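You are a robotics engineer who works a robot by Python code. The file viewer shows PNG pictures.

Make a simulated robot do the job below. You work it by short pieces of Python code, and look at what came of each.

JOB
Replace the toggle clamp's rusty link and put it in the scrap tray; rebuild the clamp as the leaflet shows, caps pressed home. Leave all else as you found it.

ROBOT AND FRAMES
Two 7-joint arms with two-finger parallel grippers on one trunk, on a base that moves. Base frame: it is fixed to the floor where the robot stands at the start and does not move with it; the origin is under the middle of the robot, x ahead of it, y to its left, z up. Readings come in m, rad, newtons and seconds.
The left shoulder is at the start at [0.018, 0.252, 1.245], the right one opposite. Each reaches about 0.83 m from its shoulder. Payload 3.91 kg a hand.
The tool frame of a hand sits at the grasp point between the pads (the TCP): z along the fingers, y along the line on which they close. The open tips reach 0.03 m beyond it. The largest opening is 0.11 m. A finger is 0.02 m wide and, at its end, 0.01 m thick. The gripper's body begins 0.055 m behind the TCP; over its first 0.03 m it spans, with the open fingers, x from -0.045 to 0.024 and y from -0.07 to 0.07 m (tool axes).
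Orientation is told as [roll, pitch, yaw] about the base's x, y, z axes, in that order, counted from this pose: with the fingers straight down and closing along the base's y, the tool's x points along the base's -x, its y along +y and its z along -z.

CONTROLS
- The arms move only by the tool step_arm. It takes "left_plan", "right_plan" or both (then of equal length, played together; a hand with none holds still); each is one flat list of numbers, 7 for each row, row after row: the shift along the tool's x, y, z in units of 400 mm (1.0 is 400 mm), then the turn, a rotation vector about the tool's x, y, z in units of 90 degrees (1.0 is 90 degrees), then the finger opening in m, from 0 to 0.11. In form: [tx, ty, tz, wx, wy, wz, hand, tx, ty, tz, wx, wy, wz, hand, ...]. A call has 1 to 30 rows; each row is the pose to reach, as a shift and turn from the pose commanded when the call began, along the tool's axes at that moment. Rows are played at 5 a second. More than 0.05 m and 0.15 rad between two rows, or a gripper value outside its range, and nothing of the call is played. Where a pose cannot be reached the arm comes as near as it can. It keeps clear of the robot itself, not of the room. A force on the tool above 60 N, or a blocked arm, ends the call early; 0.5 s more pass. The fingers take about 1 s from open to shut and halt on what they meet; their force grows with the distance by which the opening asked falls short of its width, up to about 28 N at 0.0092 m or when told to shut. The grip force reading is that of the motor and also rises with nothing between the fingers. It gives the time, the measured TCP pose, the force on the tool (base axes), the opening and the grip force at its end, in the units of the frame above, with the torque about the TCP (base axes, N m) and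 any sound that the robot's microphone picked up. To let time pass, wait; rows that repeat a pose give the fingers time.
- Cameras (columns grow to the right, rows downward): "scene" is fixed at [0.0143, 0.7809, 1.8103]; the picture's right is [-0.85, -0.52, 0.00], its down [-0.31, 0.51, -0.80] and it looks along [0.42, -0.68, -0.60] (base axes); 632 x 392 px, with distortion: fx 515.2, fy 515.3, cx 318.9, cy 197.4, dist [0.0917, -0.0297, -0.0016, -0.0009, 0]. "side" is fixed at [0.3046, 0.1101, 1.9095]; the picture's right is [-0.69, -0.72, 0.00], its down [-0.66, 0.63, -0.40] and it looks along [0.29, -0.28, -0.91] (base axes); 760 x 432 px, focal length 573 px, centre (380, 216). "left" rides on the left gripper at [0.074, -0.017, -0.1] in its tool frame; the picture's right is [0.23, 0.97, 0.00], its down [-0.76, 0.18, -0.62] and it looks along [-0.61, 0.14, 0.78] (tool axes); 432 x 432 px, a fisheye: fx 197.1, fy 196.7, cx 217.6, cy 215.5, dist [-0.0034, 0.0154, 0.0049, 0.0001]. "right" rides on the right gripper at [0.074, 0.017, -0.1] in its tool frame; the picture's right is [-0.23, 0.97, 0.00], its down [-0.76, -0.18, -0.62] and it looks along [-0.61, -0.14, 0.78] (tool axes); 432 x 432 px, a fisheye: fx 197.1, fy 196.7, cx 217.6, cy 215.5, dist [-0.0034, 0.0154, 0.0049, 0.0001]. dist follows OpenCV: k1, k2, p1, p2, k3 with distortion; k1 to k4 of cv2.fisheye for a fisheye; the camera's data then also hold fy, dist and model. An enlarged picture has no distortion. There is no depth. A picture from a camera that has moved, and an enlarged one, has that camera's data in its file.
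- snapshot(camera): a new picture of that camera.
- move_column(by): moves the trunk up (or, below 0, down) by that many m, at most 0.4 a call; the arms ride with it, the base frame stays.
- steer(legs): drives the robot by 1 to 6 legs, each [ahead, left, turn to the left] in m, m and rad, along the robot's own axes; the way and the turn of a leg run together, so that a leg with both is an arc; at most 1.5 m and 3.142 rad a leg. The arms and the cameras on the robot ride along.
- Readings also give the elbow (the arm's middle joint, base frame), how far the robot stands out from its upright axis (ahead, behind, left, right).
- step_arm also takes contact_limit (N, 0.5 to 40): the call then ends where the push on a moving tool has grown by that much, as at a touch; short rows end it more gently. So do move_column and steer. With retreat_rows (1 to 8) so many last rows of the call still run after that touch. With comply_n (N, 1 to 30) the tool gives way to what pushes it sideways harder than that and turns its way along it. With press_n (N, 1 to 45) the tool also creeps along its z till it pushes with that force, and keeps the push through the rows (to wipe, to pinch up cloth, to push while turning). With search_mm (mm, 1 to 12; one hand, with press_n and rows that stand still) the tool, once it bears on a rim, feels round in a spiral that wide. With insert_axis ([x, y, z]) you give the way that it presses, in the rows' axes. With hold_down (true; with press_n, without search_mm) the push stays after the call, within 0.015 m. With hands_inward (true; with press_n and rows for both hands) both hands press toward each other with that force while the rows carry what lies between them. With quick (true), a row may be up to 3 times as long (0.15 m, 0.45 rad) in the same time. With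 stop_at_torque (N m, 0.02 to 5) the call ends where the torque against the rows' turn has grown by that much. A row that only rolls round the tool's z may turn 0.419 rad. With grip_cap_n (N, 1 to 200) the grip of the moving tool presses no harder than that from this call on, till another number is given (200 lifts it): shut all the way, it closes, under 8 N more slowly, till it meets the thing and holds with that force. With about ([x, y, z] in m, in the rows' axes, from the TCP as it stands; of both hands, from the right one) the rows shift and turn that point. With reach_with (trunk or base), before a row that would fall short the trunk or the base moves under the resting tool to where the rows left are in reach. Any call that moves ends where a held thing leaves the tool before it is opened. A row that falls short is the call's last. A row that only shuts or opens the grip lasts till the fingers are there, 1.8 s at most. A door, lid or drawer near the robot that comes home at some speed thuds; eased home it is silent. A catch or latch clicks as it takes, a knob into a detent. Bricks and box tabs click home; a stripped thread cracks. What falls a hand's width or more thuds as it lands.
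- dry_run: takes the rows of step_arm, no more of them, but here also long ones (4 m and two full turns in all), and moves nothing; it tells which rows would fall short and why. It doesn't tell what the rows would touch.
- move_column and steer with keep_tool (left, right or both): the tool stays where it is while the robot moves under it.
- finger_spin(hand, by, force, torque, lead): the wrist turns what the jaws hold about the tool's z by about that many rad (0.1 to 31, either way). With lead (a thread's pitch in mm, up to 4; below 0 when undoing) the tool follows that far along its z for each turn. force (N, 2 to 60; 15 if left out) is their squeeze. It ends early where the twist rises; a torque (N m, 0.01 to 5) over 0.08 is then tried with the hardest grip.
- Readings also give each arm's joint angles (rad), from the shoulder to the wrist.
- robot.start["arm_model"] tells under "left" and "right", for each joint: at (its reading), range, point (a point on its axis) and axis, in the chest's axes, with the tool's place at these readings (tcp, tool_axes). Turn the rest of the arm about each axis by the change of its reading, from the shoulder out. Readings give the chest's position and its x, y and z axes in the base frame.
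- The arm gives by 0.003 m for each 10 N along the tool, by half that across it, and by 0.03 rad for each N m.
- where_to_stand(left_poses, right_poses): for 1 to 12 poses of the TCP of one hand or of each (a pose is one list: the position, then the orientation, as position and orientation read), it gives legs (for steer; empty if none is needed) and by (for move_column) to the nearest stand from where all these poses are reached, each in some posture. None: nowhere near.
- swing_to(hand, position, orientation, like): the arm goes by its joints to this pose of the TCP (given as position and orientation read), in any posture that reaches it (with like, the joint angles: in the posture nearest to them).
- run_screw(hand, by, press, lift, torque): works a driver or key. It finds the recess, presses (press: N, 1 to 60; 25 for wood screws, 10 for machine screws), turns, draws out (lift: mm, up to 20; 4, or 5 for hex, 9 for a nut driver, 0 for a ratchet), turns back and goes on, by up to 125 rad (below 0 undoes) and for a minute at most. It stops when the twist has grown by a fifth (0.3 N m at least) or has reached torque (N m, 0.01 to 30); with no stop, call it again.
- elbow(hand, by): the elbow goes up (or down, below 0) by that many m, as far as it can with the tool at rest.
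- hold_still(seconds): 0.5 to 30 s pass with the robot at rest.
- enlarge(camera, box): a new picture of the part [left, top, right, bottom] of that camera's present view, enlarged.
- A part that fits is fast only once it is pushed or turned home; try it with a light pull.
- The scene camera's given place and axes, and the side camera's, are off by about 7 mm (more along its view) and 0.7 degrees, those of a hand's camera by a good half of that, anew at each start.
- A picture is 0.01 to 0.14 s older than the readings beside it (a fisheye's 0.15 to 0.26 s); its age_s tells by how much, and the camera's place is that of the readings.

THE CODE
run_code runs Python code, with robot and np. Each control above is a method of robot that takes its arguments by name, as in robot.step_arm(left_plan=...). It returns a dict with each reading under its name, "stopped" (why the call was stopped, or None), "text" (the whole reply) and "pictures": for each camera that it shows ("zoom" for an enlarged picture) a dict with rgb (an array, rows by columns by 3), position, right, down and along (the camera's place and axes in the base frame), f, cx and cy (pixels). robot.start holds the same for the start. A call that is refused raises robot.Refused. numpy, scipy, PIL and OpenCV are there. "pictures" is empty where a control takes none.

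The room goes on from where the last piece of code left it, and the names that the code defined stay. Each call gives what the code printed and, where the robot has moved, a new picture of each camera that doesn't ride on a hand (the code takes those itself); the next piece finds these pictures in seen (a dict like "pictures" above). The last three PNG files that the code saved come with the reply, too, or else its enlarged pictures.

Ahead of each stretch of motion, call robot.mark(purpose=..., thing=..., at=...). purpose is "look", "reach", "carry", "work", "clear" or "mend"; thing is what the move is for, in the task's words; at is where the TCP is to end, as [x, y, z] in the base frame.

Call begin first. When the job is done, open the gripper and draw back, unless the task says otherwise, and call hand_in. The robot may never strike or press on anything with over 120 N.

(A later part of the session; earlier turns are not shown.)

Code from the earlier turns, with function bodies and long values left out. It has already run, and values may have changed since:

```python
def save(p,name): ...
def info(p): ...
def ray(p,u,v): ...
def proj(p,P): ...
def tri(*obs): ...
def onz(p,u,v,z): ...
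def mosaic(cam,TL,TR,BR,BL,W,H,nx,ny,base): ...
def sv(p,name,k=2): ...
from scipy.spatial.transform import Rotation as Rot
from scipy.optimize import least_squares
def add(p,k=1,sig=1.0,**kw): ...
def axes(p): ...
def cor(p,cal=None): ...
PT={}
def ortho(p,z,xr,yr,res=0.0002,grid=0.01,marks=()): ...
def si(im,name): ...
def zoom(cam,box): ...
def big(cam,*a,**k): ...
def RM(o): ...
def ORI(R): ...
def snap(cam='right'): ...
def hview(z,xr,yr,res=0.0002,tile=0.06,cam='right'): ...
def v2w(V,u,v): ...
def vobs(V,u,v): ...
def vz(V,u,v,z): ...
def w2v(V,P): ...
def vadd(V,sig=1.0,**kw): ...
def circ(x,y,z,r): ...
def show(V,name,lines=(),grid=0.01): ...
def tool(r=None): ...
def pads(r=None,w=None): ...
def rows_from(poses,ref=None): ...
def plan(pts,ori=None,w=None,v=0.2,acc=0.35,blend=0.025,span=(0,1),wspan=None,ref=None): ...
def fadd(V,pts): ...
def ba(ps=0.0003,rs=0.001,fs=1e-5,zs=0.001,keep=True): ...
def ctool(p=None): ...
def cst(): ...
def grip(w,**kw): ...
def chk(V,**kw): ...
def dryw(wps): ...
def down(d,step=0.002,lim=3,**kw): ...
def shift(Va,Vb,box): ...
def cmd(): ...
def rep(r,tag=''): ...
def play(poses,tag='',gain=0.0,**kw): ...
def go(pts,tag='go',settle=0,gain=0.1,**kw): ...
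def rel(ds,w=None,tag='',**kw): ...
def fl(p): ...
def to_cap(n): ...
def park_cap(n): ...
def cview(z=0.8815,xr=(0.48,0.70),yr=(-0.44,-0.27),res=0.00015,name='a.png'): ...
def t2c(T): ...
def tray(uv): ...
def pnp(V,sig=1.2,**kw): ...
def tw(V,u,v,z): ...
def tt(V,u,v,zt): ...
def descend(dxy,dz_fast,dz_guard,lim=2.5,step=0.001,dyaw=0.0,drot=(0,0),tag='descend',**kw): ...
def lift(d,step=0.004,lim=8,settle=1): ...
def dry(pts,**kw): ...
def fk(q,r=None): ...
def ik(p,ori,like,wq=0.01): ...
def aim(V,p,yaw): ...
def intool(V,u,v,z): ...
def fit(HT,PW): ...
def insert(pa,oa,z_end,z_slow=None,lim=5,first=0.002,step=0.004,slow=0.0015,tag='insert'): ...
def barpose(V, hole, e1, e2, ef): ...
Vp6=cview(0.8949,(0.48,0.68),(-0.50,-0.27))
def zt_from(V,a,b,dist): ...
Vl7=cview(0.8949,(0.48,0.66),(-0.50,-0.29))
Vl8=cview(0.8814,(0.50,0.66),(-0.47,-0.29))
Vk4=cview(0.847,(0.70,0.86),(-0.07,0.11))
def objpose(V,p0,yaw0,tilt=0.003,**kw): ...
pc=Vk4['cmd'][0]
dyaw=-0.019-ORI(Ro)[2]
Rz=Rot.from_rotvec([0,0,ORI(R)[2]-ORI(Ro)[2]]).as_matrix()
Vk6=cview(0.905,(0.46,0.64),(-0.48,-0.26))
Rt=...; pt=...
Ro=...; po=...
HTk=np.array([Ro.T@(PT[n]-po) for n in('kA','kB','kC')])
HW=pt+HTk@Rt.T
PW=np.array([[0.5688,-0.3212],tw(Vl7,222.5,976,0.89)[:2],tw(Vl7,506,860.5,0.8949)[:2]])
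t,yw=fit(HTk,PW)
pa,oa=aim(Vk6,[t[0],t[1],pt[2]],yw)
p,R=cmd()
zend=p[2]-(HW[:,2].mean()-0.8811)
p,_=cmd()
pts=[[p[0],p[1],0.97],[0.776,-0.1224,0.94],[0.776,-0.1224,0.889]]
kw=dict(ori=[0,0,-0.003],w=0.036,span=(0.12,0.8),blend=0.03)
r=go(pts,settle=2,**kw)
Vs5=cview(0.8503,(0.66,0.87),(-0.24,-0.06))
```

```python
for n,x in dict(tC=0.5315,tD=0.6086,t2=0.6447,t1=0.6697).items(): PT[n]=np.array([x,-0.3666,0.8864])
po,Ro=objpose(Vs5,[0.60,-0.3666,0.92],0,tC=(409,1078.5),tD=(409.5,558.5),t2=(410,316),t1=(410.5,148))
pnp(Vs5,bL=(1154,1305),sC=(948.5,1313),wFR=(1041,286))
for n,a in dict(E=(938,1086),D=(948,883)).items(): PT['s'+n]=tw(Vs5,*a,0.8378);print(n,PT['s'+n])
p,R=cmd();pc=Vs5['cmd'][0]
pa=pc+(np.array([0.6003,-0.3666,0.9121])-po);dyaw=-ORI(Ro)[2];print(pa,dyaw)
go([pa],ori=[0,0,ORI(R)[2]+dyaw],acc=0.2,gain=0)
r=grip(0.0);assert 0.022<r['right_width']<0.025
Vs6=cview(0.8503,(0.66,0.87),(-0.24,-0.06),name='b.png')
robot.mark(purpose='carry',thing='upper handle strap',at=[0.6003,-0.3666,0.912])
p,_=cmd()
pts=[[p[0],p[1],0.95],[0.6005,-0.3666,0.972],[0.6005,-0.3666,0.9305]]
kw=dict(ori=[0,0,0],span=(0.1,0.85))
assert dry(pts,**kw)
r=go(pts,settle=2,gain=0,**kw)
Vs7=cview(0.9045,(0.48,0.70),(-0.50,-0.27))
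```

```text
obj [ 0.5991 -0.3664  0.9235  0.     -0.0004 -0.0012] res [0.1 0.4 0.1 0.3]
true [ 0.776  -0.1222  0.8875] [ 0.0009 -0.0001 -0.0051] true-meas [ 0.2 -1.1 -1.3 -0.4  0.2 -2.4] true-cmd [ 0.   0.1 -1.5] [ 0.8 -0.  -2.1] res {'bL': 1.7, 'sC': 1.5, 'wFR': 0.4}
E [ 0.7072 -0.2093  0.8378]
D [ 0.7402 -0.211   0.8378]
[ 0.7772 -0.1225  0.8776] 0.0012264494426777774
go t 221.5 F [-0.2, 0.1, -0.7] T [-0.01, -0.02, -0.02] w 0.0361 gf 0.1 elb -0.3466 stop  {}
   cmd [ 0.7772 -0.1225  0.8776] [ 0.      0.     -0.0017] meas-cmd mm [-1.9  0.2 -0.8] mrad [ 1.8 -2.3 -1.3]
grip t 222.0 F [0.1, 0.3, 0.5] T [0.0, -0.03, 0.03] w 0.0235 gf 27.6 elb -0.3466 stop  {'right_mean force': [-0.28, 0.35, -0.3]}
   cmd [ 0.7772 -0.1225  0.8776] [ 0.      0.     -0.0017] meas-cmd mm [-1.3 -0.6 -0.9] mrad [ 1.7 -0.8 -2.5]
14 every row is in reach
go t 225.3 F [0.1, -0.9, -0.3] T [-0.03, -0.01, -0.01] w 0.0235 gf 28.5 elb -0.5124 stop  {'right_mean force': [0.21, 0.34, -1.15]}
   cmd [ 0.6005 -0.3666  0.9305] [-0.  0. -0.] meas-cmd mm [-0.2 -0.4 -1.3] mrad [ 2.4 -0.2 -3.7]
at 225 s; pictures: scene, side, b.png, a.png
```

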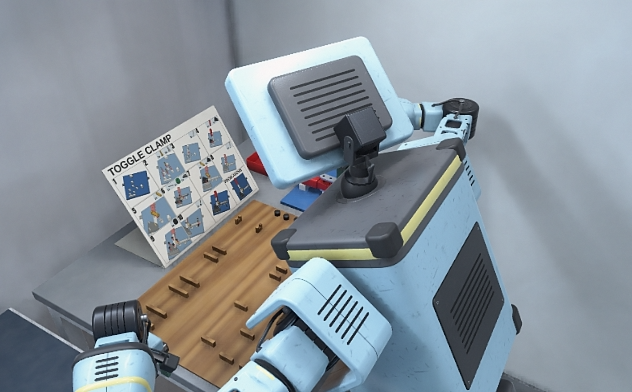

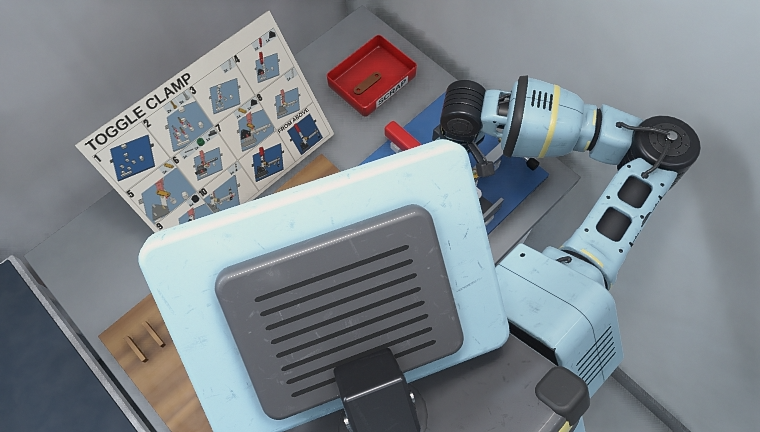

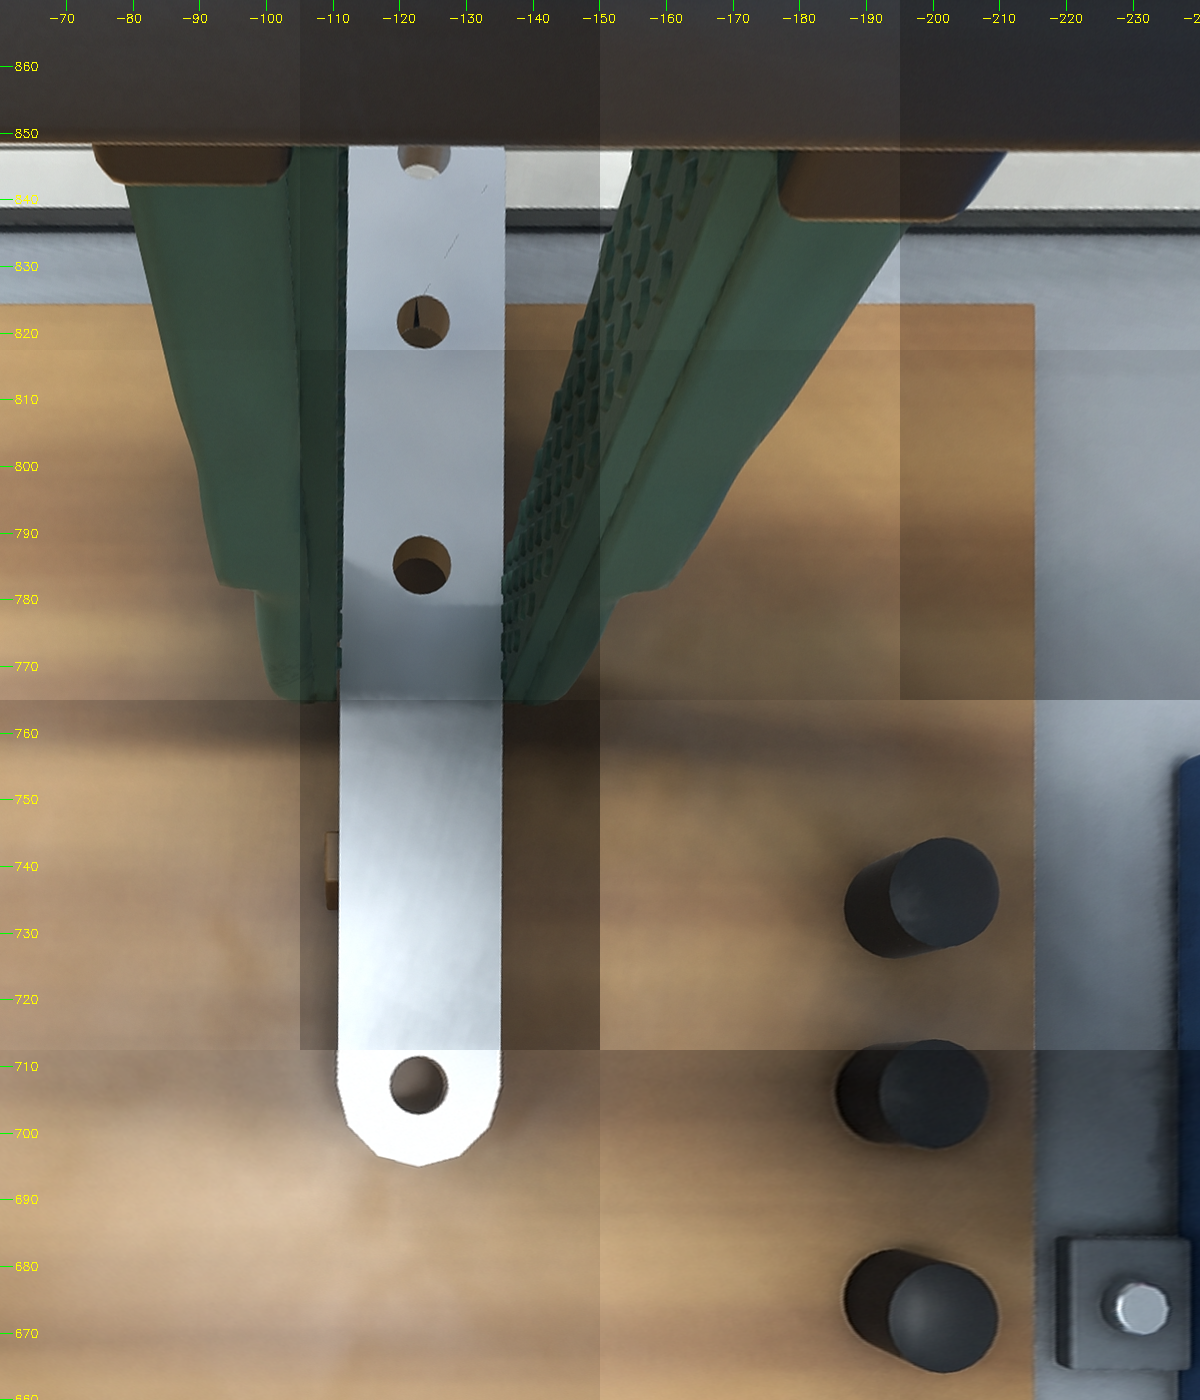

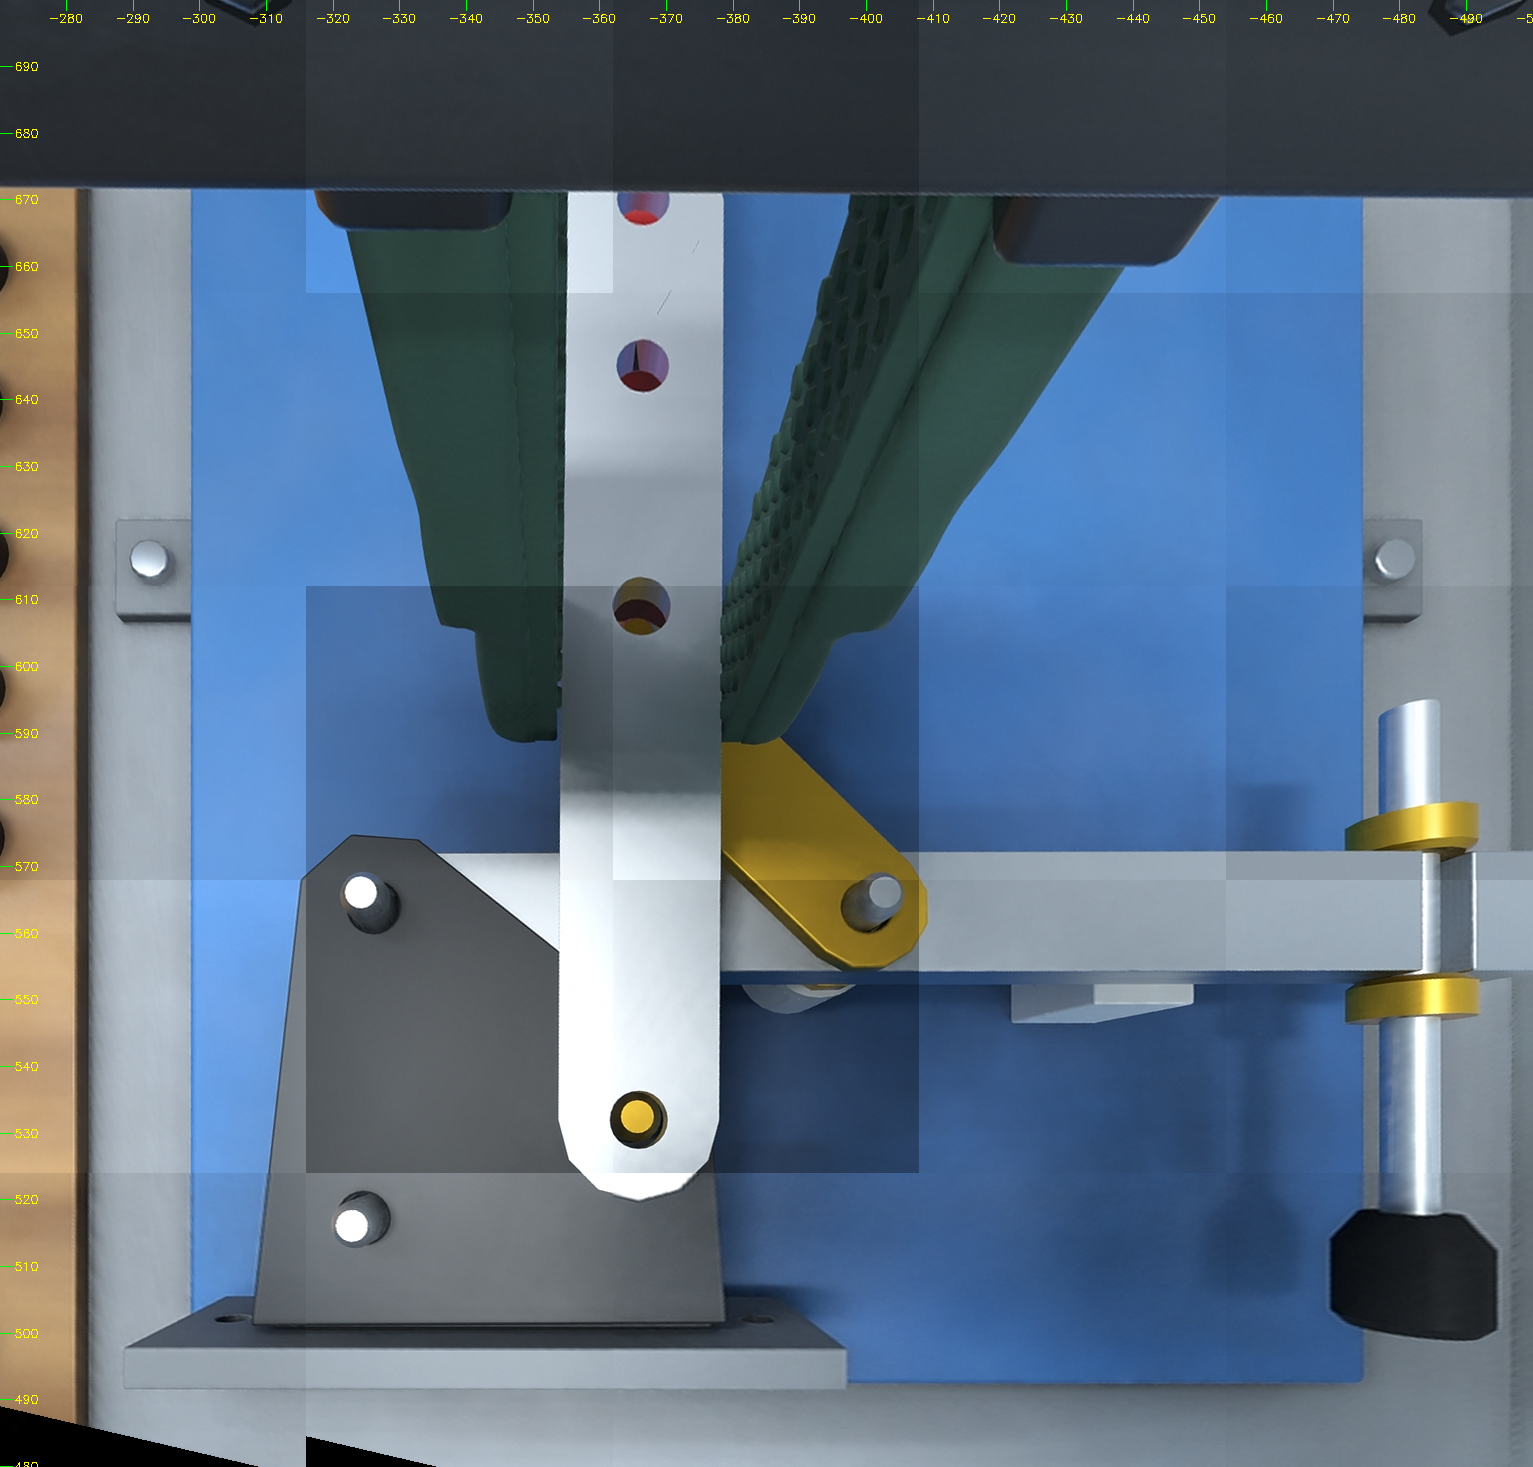

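```python
pt,Rt=pnp(Vs7,bL=(148.5,558),bR=(1396,558),pNR=(1364,1382),q3=(1194,1003),q4=(1094,1003),pB=(351.5,1225.5),pC=(637,1116.5),f1=(847,1348),f3=(124,1347))
print('pins',[tw(Vs7,*a) for a in [(360.5,892,0.8897),(351.5,1225.5,0.89),(637,1116.5,0.8949),(884.5,892,0.8899)]])
po,Ro=objpose(Vs7,[0.60,-0.3666,0.912],0,tilt=0.008,tC=(639,1119.5),tD=(641.5,606),t2=(643,366),t1=(643.5,199.5))
HTs=np.array([Ro.T@(PT[n]-po) for n in('tC','tD','t2','t1')]);HW=pt+HTs@Rt.T
pnp(Vl8,pA=(146,590),pB=(137,990),pC=(452.5,859),g1=(142,787),g2=(607,788),pE=(773,589))
PW=np.array([tw(Vs7,637,1116.5,0.8949),(tw(Vl8,451.5,277.5,0.8949)+tw(Vk6,688,276,0.8949))/2,tw(Vp6,641.5,281,0.8854),tw(Vp6,641,125,0.8854)]);print(HW,'\n',PW)
t,yw=fit(HTs,PW)
pa,oa=aim(Vs7,[t[0],t[1],pt[2]],yw);p,R=cmd();print(pa-p,oa)
```

```text
true [ 0.5996 -0.3663  0.9283] [ 0.0015 -0.0009 -0.0036] true-meas [-1.1 -0.1 -1.7 -0.9 -0.7  0.1] true-cmd [-0.9  0.3 -2.2] [ 1.5 -0.9 -3.6] res {'bL': 2.2, 'bR': 1.0, 'pNR': 1.3, 'q3': 0.7, 'q4': 0.1, 'pB': 0.7, 'pC': 0.5, 'f1': 1.1, 'f3': 1.4}
pins [array([ 0.5689, -0.321 ,  0.8897]), array([ 0.5135, -0.3196,  0.89  ]), array([ 0.5316, -0.3664,  0.8949]), array([ 0.5689, -0.408 ,  0.8899])]
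obj [ 0.6001 -0.3666  0.912  -0.     -0.0006  0.0014] res [0.  0.1 0.2 0.1]
true [ 0.5889 -0.3872  0.9062] [-0.0042 -0.0049  0.806 ] true-meas [ 0.3 -0.4 -1.   1.4  1.1 -2. ] true-cmd [-0.8  0.4 -0.6] [ 2.5 -1.6  2.2] res {'pA': 1.8, 'pB': 2.0, 'pC': 1.0, 'g1': 0.5, 'g2': 0.6, 'pE': 1.5}
[[ 0.531  -0.366   0.9026]
 [ 0.6081 -0.3664  0.9027]
 [ 0.6442 -0.3665  0.9027]
 [ 0.6692 -0.3667  0.9027]] 
 [[ 0.5316 -0.3664  0.8949]
 [ 0.6083 -0.3664  0.8949]
 [ 0.6441 -0.3666  0.8854]
 [ 0.6691 -0.3665  0.8854]]
fit [ 0.5997 -0.3664] 0.00031118052737196173 res mm [[-0.43, 0.03], [-0.09, -0.12], [0.28, 0.11], [0.24, -0.03]]
[ 0.0001 -0.0001  0.    ] [-0.0015  0.0009  0.0039]
at 225 s; pictures: none, as the robot has not moved
```

```python
zend=p[2]-(HW[:,2].mean()-0.8864)
r=insert(pa+[0.0002,0,0],oa,zend-0.006,zend+0.004,lim=8,step=0.003,first=0.001);print('expected true',po[2])
Vs8=cview(0.8864,(0.48,0.70),(-0.50,-0.27))
```

```text
insert t 228.4 F [-0.4, 0.9, -0.5] T [0.0, 0.0, -0.04] w 0.0235 gf 27.5 elb -0.5075 stop stopped in row 12 (right hand): the force on the tool changed by as much as was asked; the commanded pose now  {}
   cmd [ 0.6008 -0.3667  0.9126] [-0.0015  0.0009  0.0039] meas-cmd mm [ 0.3 -0.3 -0. ] mrad [ 3.7 -2.9  0.4]
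expected true 0.9120161078206612
at 228 s; pictures: scene, side, a.png
```

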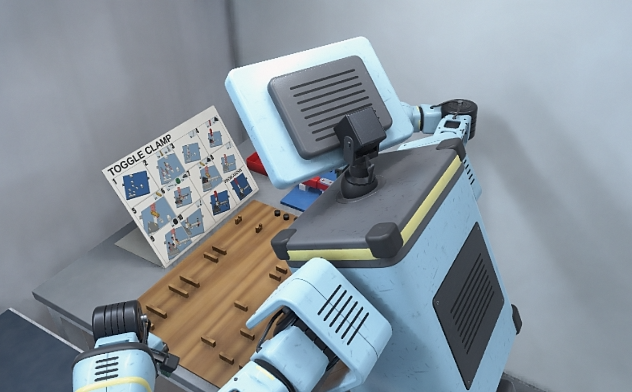

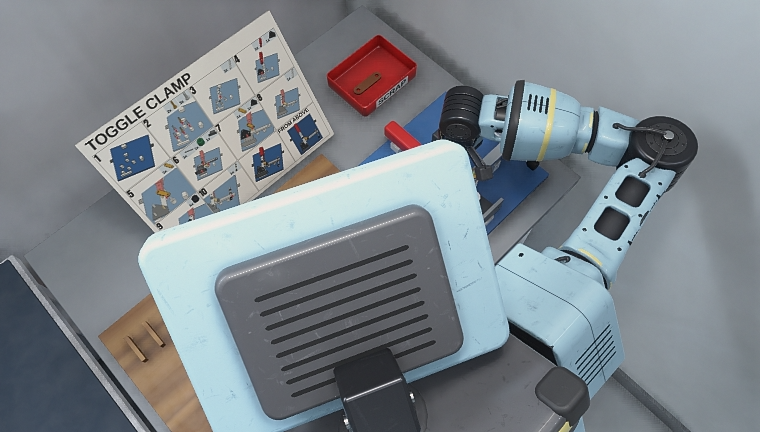

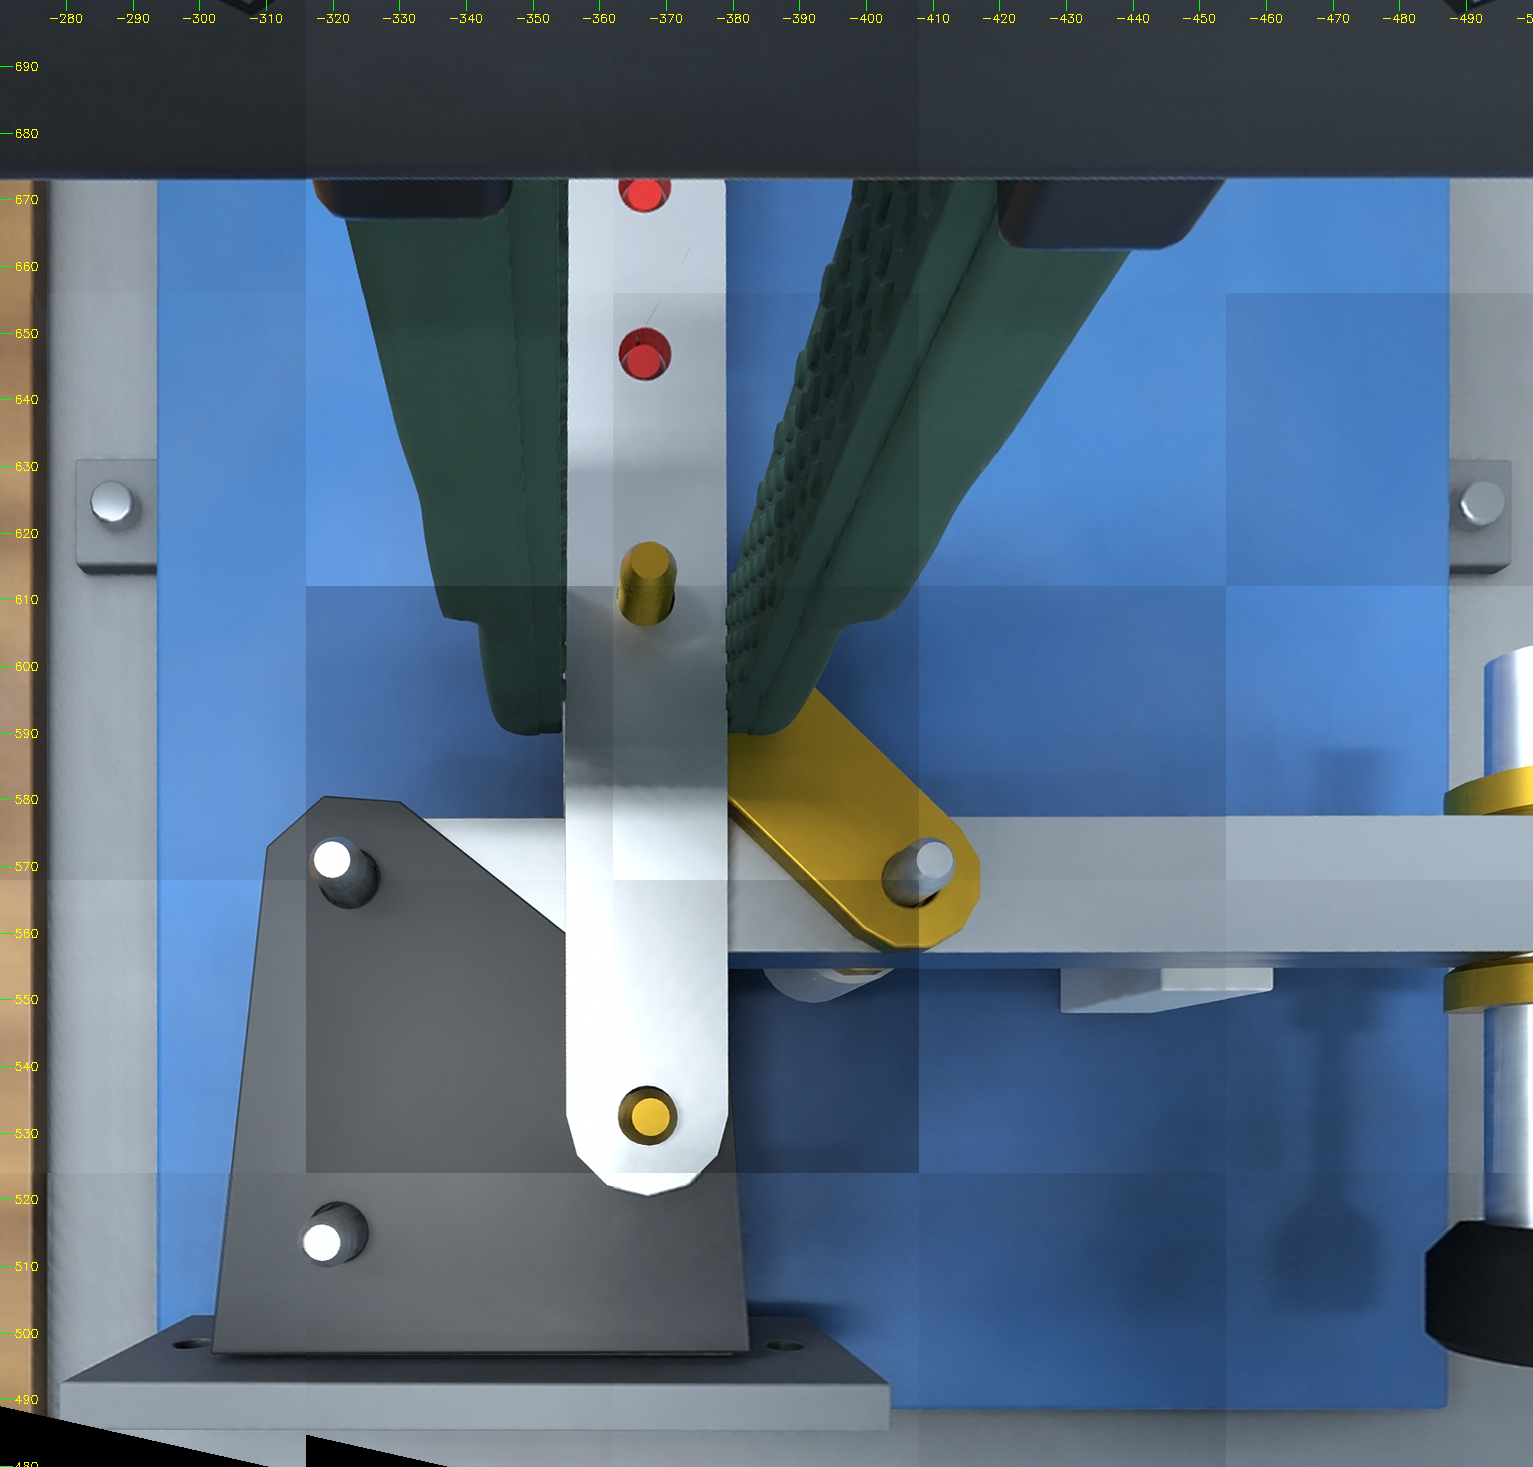

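```python
import inspect
print(cmd())
print({k:np.round(v,4).tolist() for k,v in PT.items()})
```

```text
(array([ 0.6008, -0.3667,  0.9126]), array([[-1.    , -0.0039, -0.0009],
       [-0.0039,  1.    , -0.0015],
       [ 0.0009, -0.0015, -1.    ]]))
{'bL': [0.6685, -0.2545, 0.8267], 'bR': [0.6691, -0.5591, 0.8267], 'be1': [0.5792, -0.5364, 0.8764], 'be2': [0.5579, -0.5364, 0.8764], 'f1': [0.4932, -0.4015, 0.89], 'f2': [0.4866, -0.4014, 0.8901], 'f3': [0.4933, -0.2819, 0.89], 'f4': [0.4867, -0.2818, 0.8901], 'fh1': [0.4865, -0.3917, 0.8694], 'fh2': [0.4864, -0.2916, 0.8695], 'h1': [0.6698, -0.3664, 0.8865], 'h2': [0.6447, -0.3665, 0.8864], 'n1': [0.5937, -0.0306, 0.847], 'n2': [0.5939, 0.0272, 0.847], 'pFL': [0.7674, -0.267, 0.8319], 'pFR': [0.7674, -0.5457, 0.8319], 'pNL': [0.4693, -0.2671, 0.8319], 'pNR': [0.4694, -0.5458, 0.8319], 'r1': [0.4787, -0.2015, 0.8301], 'r2': [0.4788, -0.1465, 0.8301], 'r3': [0.4789, -0.0916, 0.8301], 'r4': [0.4788, -0.0367, 0.8302], 'r5': [0.4787, 0.0185, 0.8302], 'wFL': [0.8475, 0.3329, 0.8256], 'wFR': [0.848, -0.2362, 0.8256], 'wNR': [0.4495, -0.2363, 0.8257], 'cA': [0.5689, -0.3216, 0.8931], 'cB': [0.5142, -0.3198, 0.8923], 'cC': [0.5317, -0.3666, 0.8985], 'cD': [0.6086, -0.3663, 0.8989], 'cE': [0.5688, -0.4086, 0.8935], 'k0': [0.4949, -0.3002, 0.8811], 'k1': [0.5732, -0.3088, 0.8811], 'k2': [0.5812, -0.3178, 0.8811], 'k3': [0.5803, -0.3295, 0.8811], 'k5': [0.495, -0.3836, 0.8811], 'pA': [0.5685, -0.3212, 0.8897], 'pB': [0.5136, -0.3196, 0.89], 'pC': [0.5315, -0.3665, 0.8949], 'pE': [0.5685, -0.4082, 0.8899], 'pD': [0.6086, -0.3665, 0.8949], 'k4': [0.5397, -0.3804, 0.8811], 'g1': [0.5427, -0.3073, 0.8762], 'g2': [0.5425, -0.3798, 0.8762], 'g3': [0.494, -0.3021, 0.8762], 'g4': [0.4936, -0.3817, 0.8762], 'w1': [0.4867, -0.3808, 0.832],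 'w2': [0.4956, -0.3808, 0.832], 'w3': [0.6674, -0.3776, 0.832], 'q1': [0.5824, -0.4613, 0.8622], 'q2': [0.5824, -0.481, 0.8622], 'q3': [0.5547, -0.481, 0.8622], 'q4': [0.5547, -0.4612, 0.8622], 'ol': [0.5931, -0.0984, 0.847], 'sB': [0.6007, -0.2101, 0.8378], 'sA': [0.6374, -0.2103, 0.8378], 'sC': [0.6705, -0.211, 0.8378], 'kA': [0.5686, -0.3216, 0.8811], 'kB': [0.5136, -0.3197, 0.8811], 'kC': [0.5317, -0.3667, 0.8811], 'tC': [0.5315, -0.3666, 0.8864], 'tD': [0.6086, -0.3666, 0.8864], 't2': [0.6447, -0.3666, 0.8864], 't1': [0.6697, -0.3666, 0.8864], 'sE': [0.7072, -0.2093, 0.8378], 'sD': [0.7402, -0.211, 0.8378]}
at 228 s; pictures: none, as the robot has not moved
```

```python
show(Vs8,'a.png')
pnp(Vs8,bL=(111,501),bR=(1483,502),pNR=(1448,1408),q3=(1273,990),q4=(1162,990),f1=(890,1385),f3=(61,1382))
for n,(u,v),z in (('A',(332,859),0.8897),('B',(321.5,1242),0.89),('C',(650.5,1116),0.8949),('D',(650,560),0.8949),('E',(934.5,860),0.8899)):
    print(n,tw(Vs8,u,v,z))
```

```text
true [ 0.6008 -0.3666  0.9118] [ 0.001  -0.0008  0.0051] true-meas [-0.6  0.2 -1.  -1.3  1.2  0.8] true-cmd [-0.1  0.1 -0.8] [ 2.5 -1.7  1.2] res {'bL': 2.7, 'bR': 1.3, 'pNR': 0.7, 'q3': 0.4, 'q4': 0.4, 'f1': 1.9, 'f3': 1.8}
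A [ 0.5691 -0.3209  0.8897]
B [ 0.5137 -0.3195  0.89  ]
C [ 0.5319 -0.3664  0.8949]
D [ 0.6088 -0.3663  0.8949]
E [ 0.569  -0.408   0.8899]
at 228 s; pictures: a.png
```

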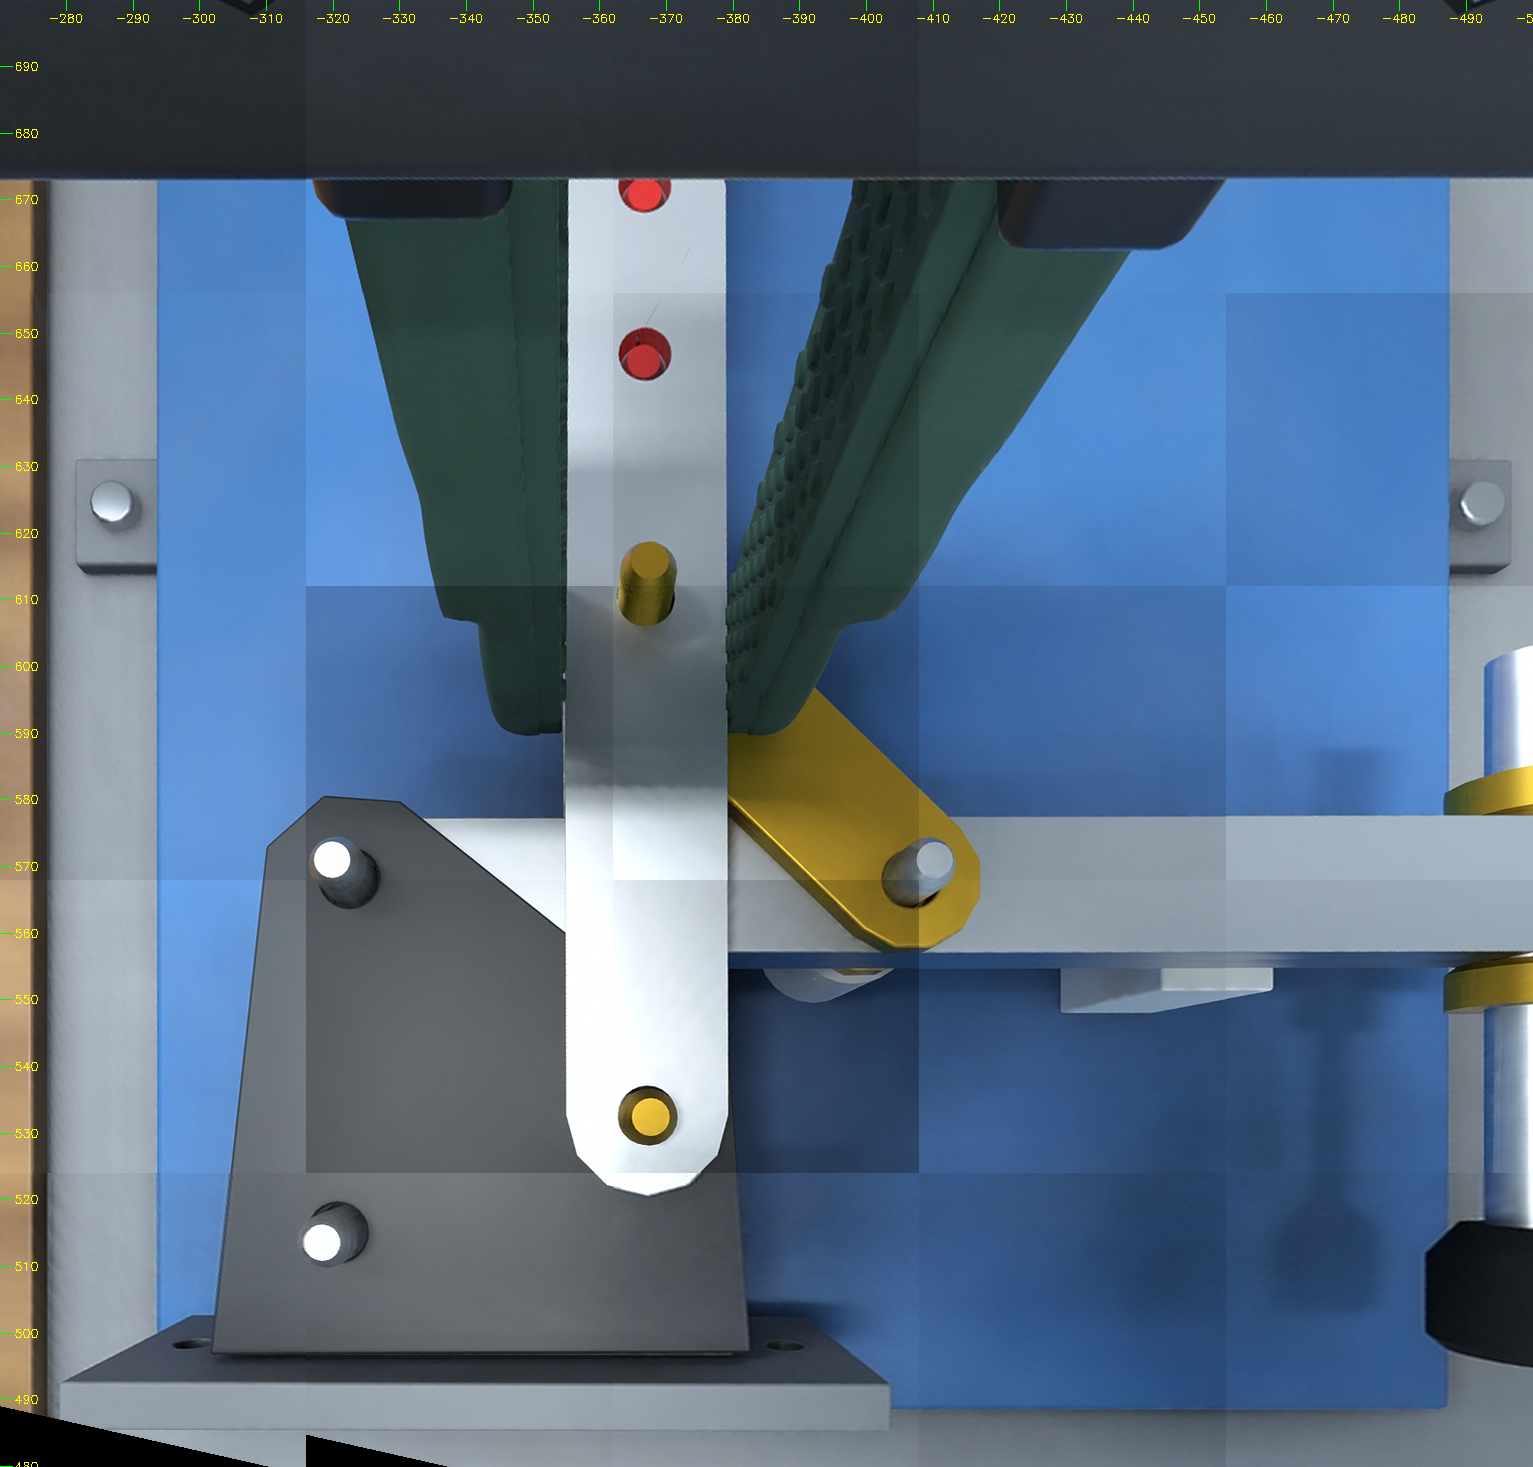

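```python
import os
print(os.getcwd(),os.listdir('.'))
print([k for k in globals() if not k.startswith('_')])
a=snap('side');b=snap('scene')
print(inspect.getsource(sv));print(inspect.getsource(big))
sv(a,'a.png');sv(b,'b.png')
```

```text
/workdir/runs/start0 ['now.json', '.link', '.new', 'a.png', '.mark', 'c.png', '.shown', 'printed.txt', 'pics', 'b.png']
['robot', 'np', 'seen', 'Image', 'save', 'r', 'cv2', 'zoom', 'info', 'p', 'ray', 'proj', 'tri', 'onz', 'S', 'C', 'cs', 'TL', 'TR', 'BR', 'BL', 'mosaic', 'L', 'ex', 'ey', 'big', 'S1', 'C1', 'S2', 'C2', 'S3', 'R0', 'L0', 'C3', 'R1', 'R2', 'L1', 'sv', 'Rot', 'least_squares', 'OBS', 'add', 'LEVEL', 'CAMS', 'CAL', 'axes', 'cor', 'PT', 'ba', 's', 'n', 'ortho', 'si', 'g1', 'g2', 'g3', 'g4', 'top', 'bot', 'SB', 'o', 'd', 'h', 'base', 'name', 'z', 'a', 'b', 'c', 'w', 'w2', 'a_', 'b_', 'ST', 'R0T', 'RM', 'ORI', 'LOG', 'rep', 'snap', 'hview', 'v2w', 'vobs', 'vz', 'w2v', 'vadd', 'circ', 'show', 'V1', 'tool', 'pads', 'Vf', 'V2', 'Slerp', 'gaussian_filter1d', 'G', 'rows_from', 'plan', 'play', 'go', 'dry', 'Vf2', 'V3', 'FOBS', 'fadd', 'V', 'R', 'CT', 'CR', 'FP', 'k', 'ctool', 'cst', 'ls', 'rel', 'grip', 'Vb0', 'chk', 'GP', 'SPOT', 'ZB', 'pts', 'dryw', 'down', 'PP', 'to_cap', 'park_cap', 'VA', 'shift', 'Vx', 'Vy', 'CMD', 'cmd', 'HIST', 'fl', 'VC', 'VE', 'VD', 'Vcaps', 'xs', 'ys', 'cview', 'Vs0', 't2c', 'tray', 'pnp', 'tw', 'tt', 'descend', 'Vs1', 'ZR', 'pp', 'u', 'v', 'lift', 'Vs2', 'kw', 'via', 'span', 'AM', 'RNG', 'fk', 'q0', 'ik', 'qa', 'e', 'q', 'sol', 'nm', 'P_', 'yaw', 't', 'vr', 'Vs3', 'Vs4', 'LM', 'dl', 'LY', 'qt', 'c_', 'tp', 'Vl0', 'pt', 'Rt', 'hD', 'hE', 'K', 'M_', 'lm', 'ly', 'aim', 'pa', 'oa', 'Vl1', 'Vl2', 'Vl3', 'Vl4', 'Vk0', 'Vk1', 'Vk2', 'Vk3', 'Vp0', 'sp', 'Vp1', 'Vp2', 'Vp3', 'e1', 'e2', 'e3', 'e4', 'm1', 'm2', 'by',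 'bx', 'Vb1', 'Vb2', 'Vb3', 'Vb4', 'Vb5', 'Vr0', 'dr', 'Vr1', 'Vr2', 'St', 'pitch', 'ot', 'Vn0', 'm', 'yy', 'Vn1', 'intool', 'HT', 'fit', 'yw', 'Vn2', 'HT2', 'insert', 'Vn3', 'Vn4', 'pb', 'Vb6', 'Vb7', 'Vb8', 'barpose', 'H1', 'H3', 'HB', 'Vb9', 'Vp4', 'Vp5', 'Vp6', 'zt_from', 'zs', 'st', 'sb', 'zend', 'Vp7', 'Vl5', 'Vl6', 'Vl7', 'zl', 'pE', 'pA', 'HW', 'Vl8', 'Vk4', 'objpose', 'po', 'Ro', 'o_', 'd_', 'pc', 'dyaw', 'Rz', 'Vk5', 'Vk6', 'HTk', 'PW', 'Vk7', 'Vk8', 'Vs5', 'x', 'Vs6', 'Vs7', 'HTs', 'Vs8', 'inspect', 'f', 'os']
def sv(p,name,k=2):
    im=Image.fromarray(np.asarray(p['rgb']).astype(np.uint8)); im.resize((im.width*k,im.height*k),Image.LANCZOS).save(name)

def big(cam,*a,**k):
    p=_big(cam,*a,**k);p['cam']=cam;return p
at 228 s; pictures: a.png, b.png
```

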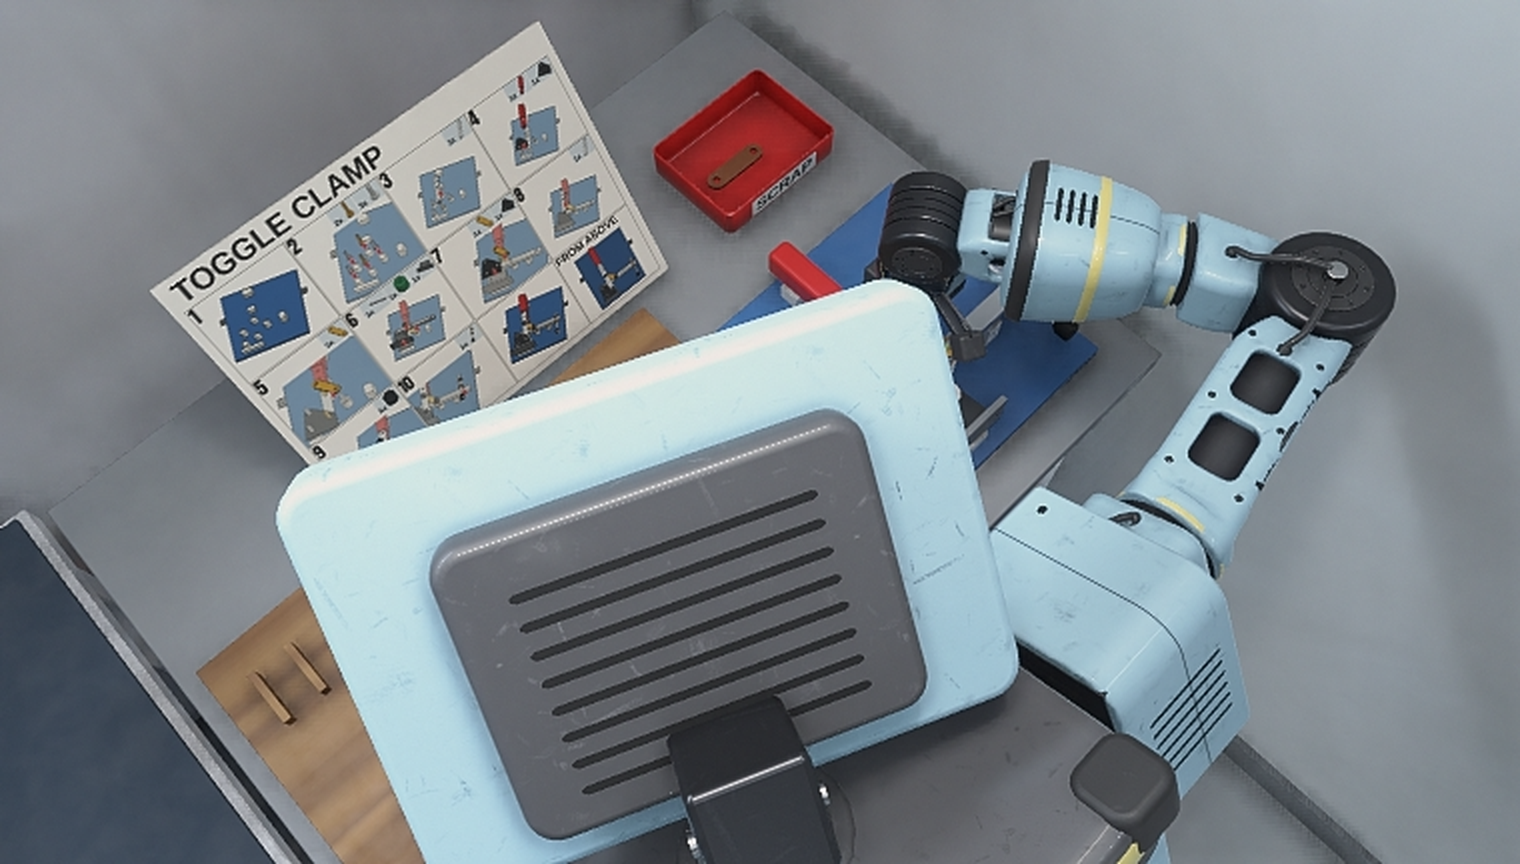

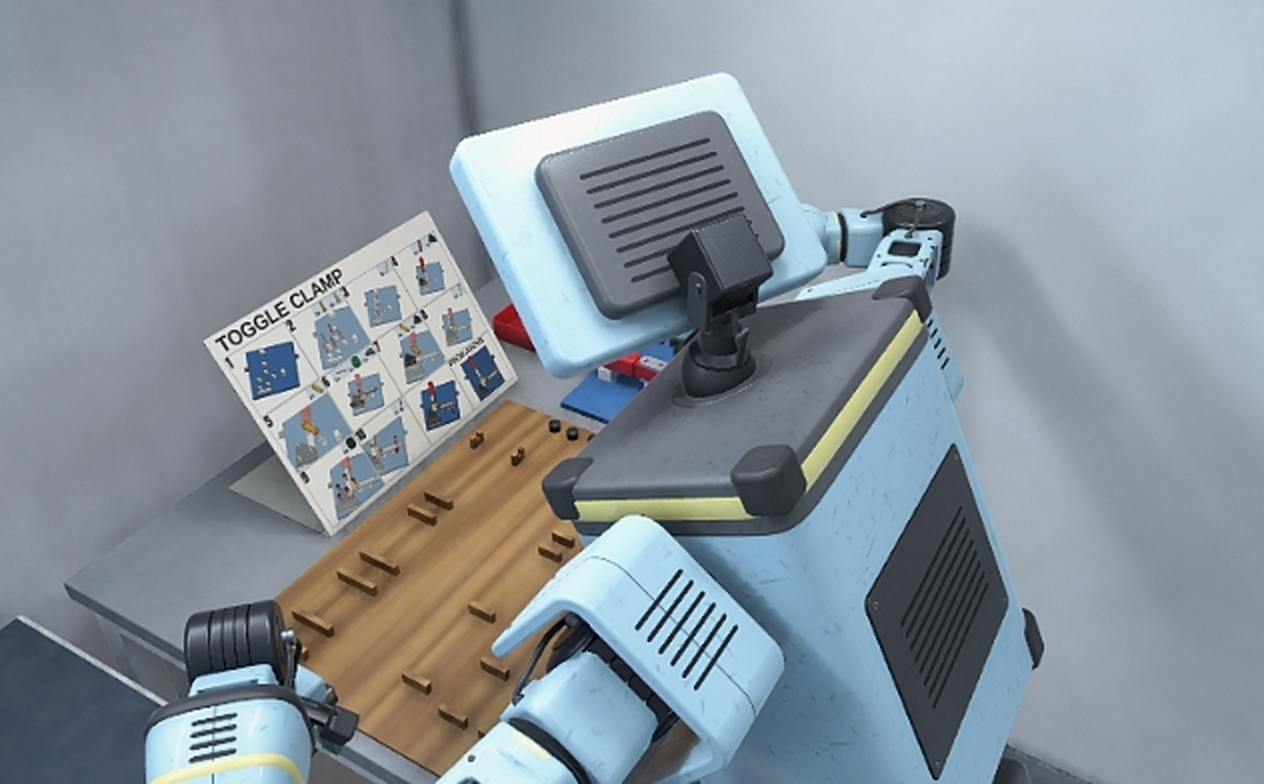

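```python
PT['pA']=np.array([0.5689,-0.3210,0.8897]);PT['pB']=np.array([0.5136,-0.3196,0.890]);PT['pC']=np.array([0.5317,-0.3664,0.8949]);PT['pD']=np.array([0.6087,-0.3664,0.8949]);PT['pE']=np.array([0.5689,-0.4080,0.8899])
robot.mark(purpose='clear',thing='top strap of the handle',at=[0.6008,-0.3667,0.95])
grip(0.034)
tg=[0.7405,-0.211,0.861]
pts=[[0.6008,-0.3667,0.955],[tg[0],tg[1],0.94],tg]
if dry(pts,ori=[0,0,0],blend=0.03):
    robot.mark(purpose='reach',thing='cap',at=tg)
    go(pts,ori=[0,0,0],blend=0.03,settle=1,gain=0)
    Vc0=cview(0.8378,(0.58,0.80),(-0.30,-0.12))
```

```text
grip t 228.9 F [-0.3, 1.0, -0.4] T [0.02, -0.03, 0.0] w 0.0333 gf 0.1 elb -0.5075 stop  {'right_mean force': [0.07, -0.12, 0.14]}
   cmd [ 0.6008 -0.3667  0.9126] [-0.0015  0.0009  0.0039] meas-cmd mm [ 0.4 -0.3 -0. ] mrad [ 3.7 -3.   0.3]
11 every row is in reach
go t 231.4 F [-0.4, -0.3, -0.2] T [0.0, -0.02, 0.02] w 0.0333 gf 0.0 elb -0.4109 stop  {}
   cmd [ 0.7405 -0.211   0.861 ] [-0.  0.  0.] meas-cmd mm [-1.3  1.2  0.2] mrad [ 1.5 -0.5  3.3]
at 231 s; pictures: scene, side, a.png
```

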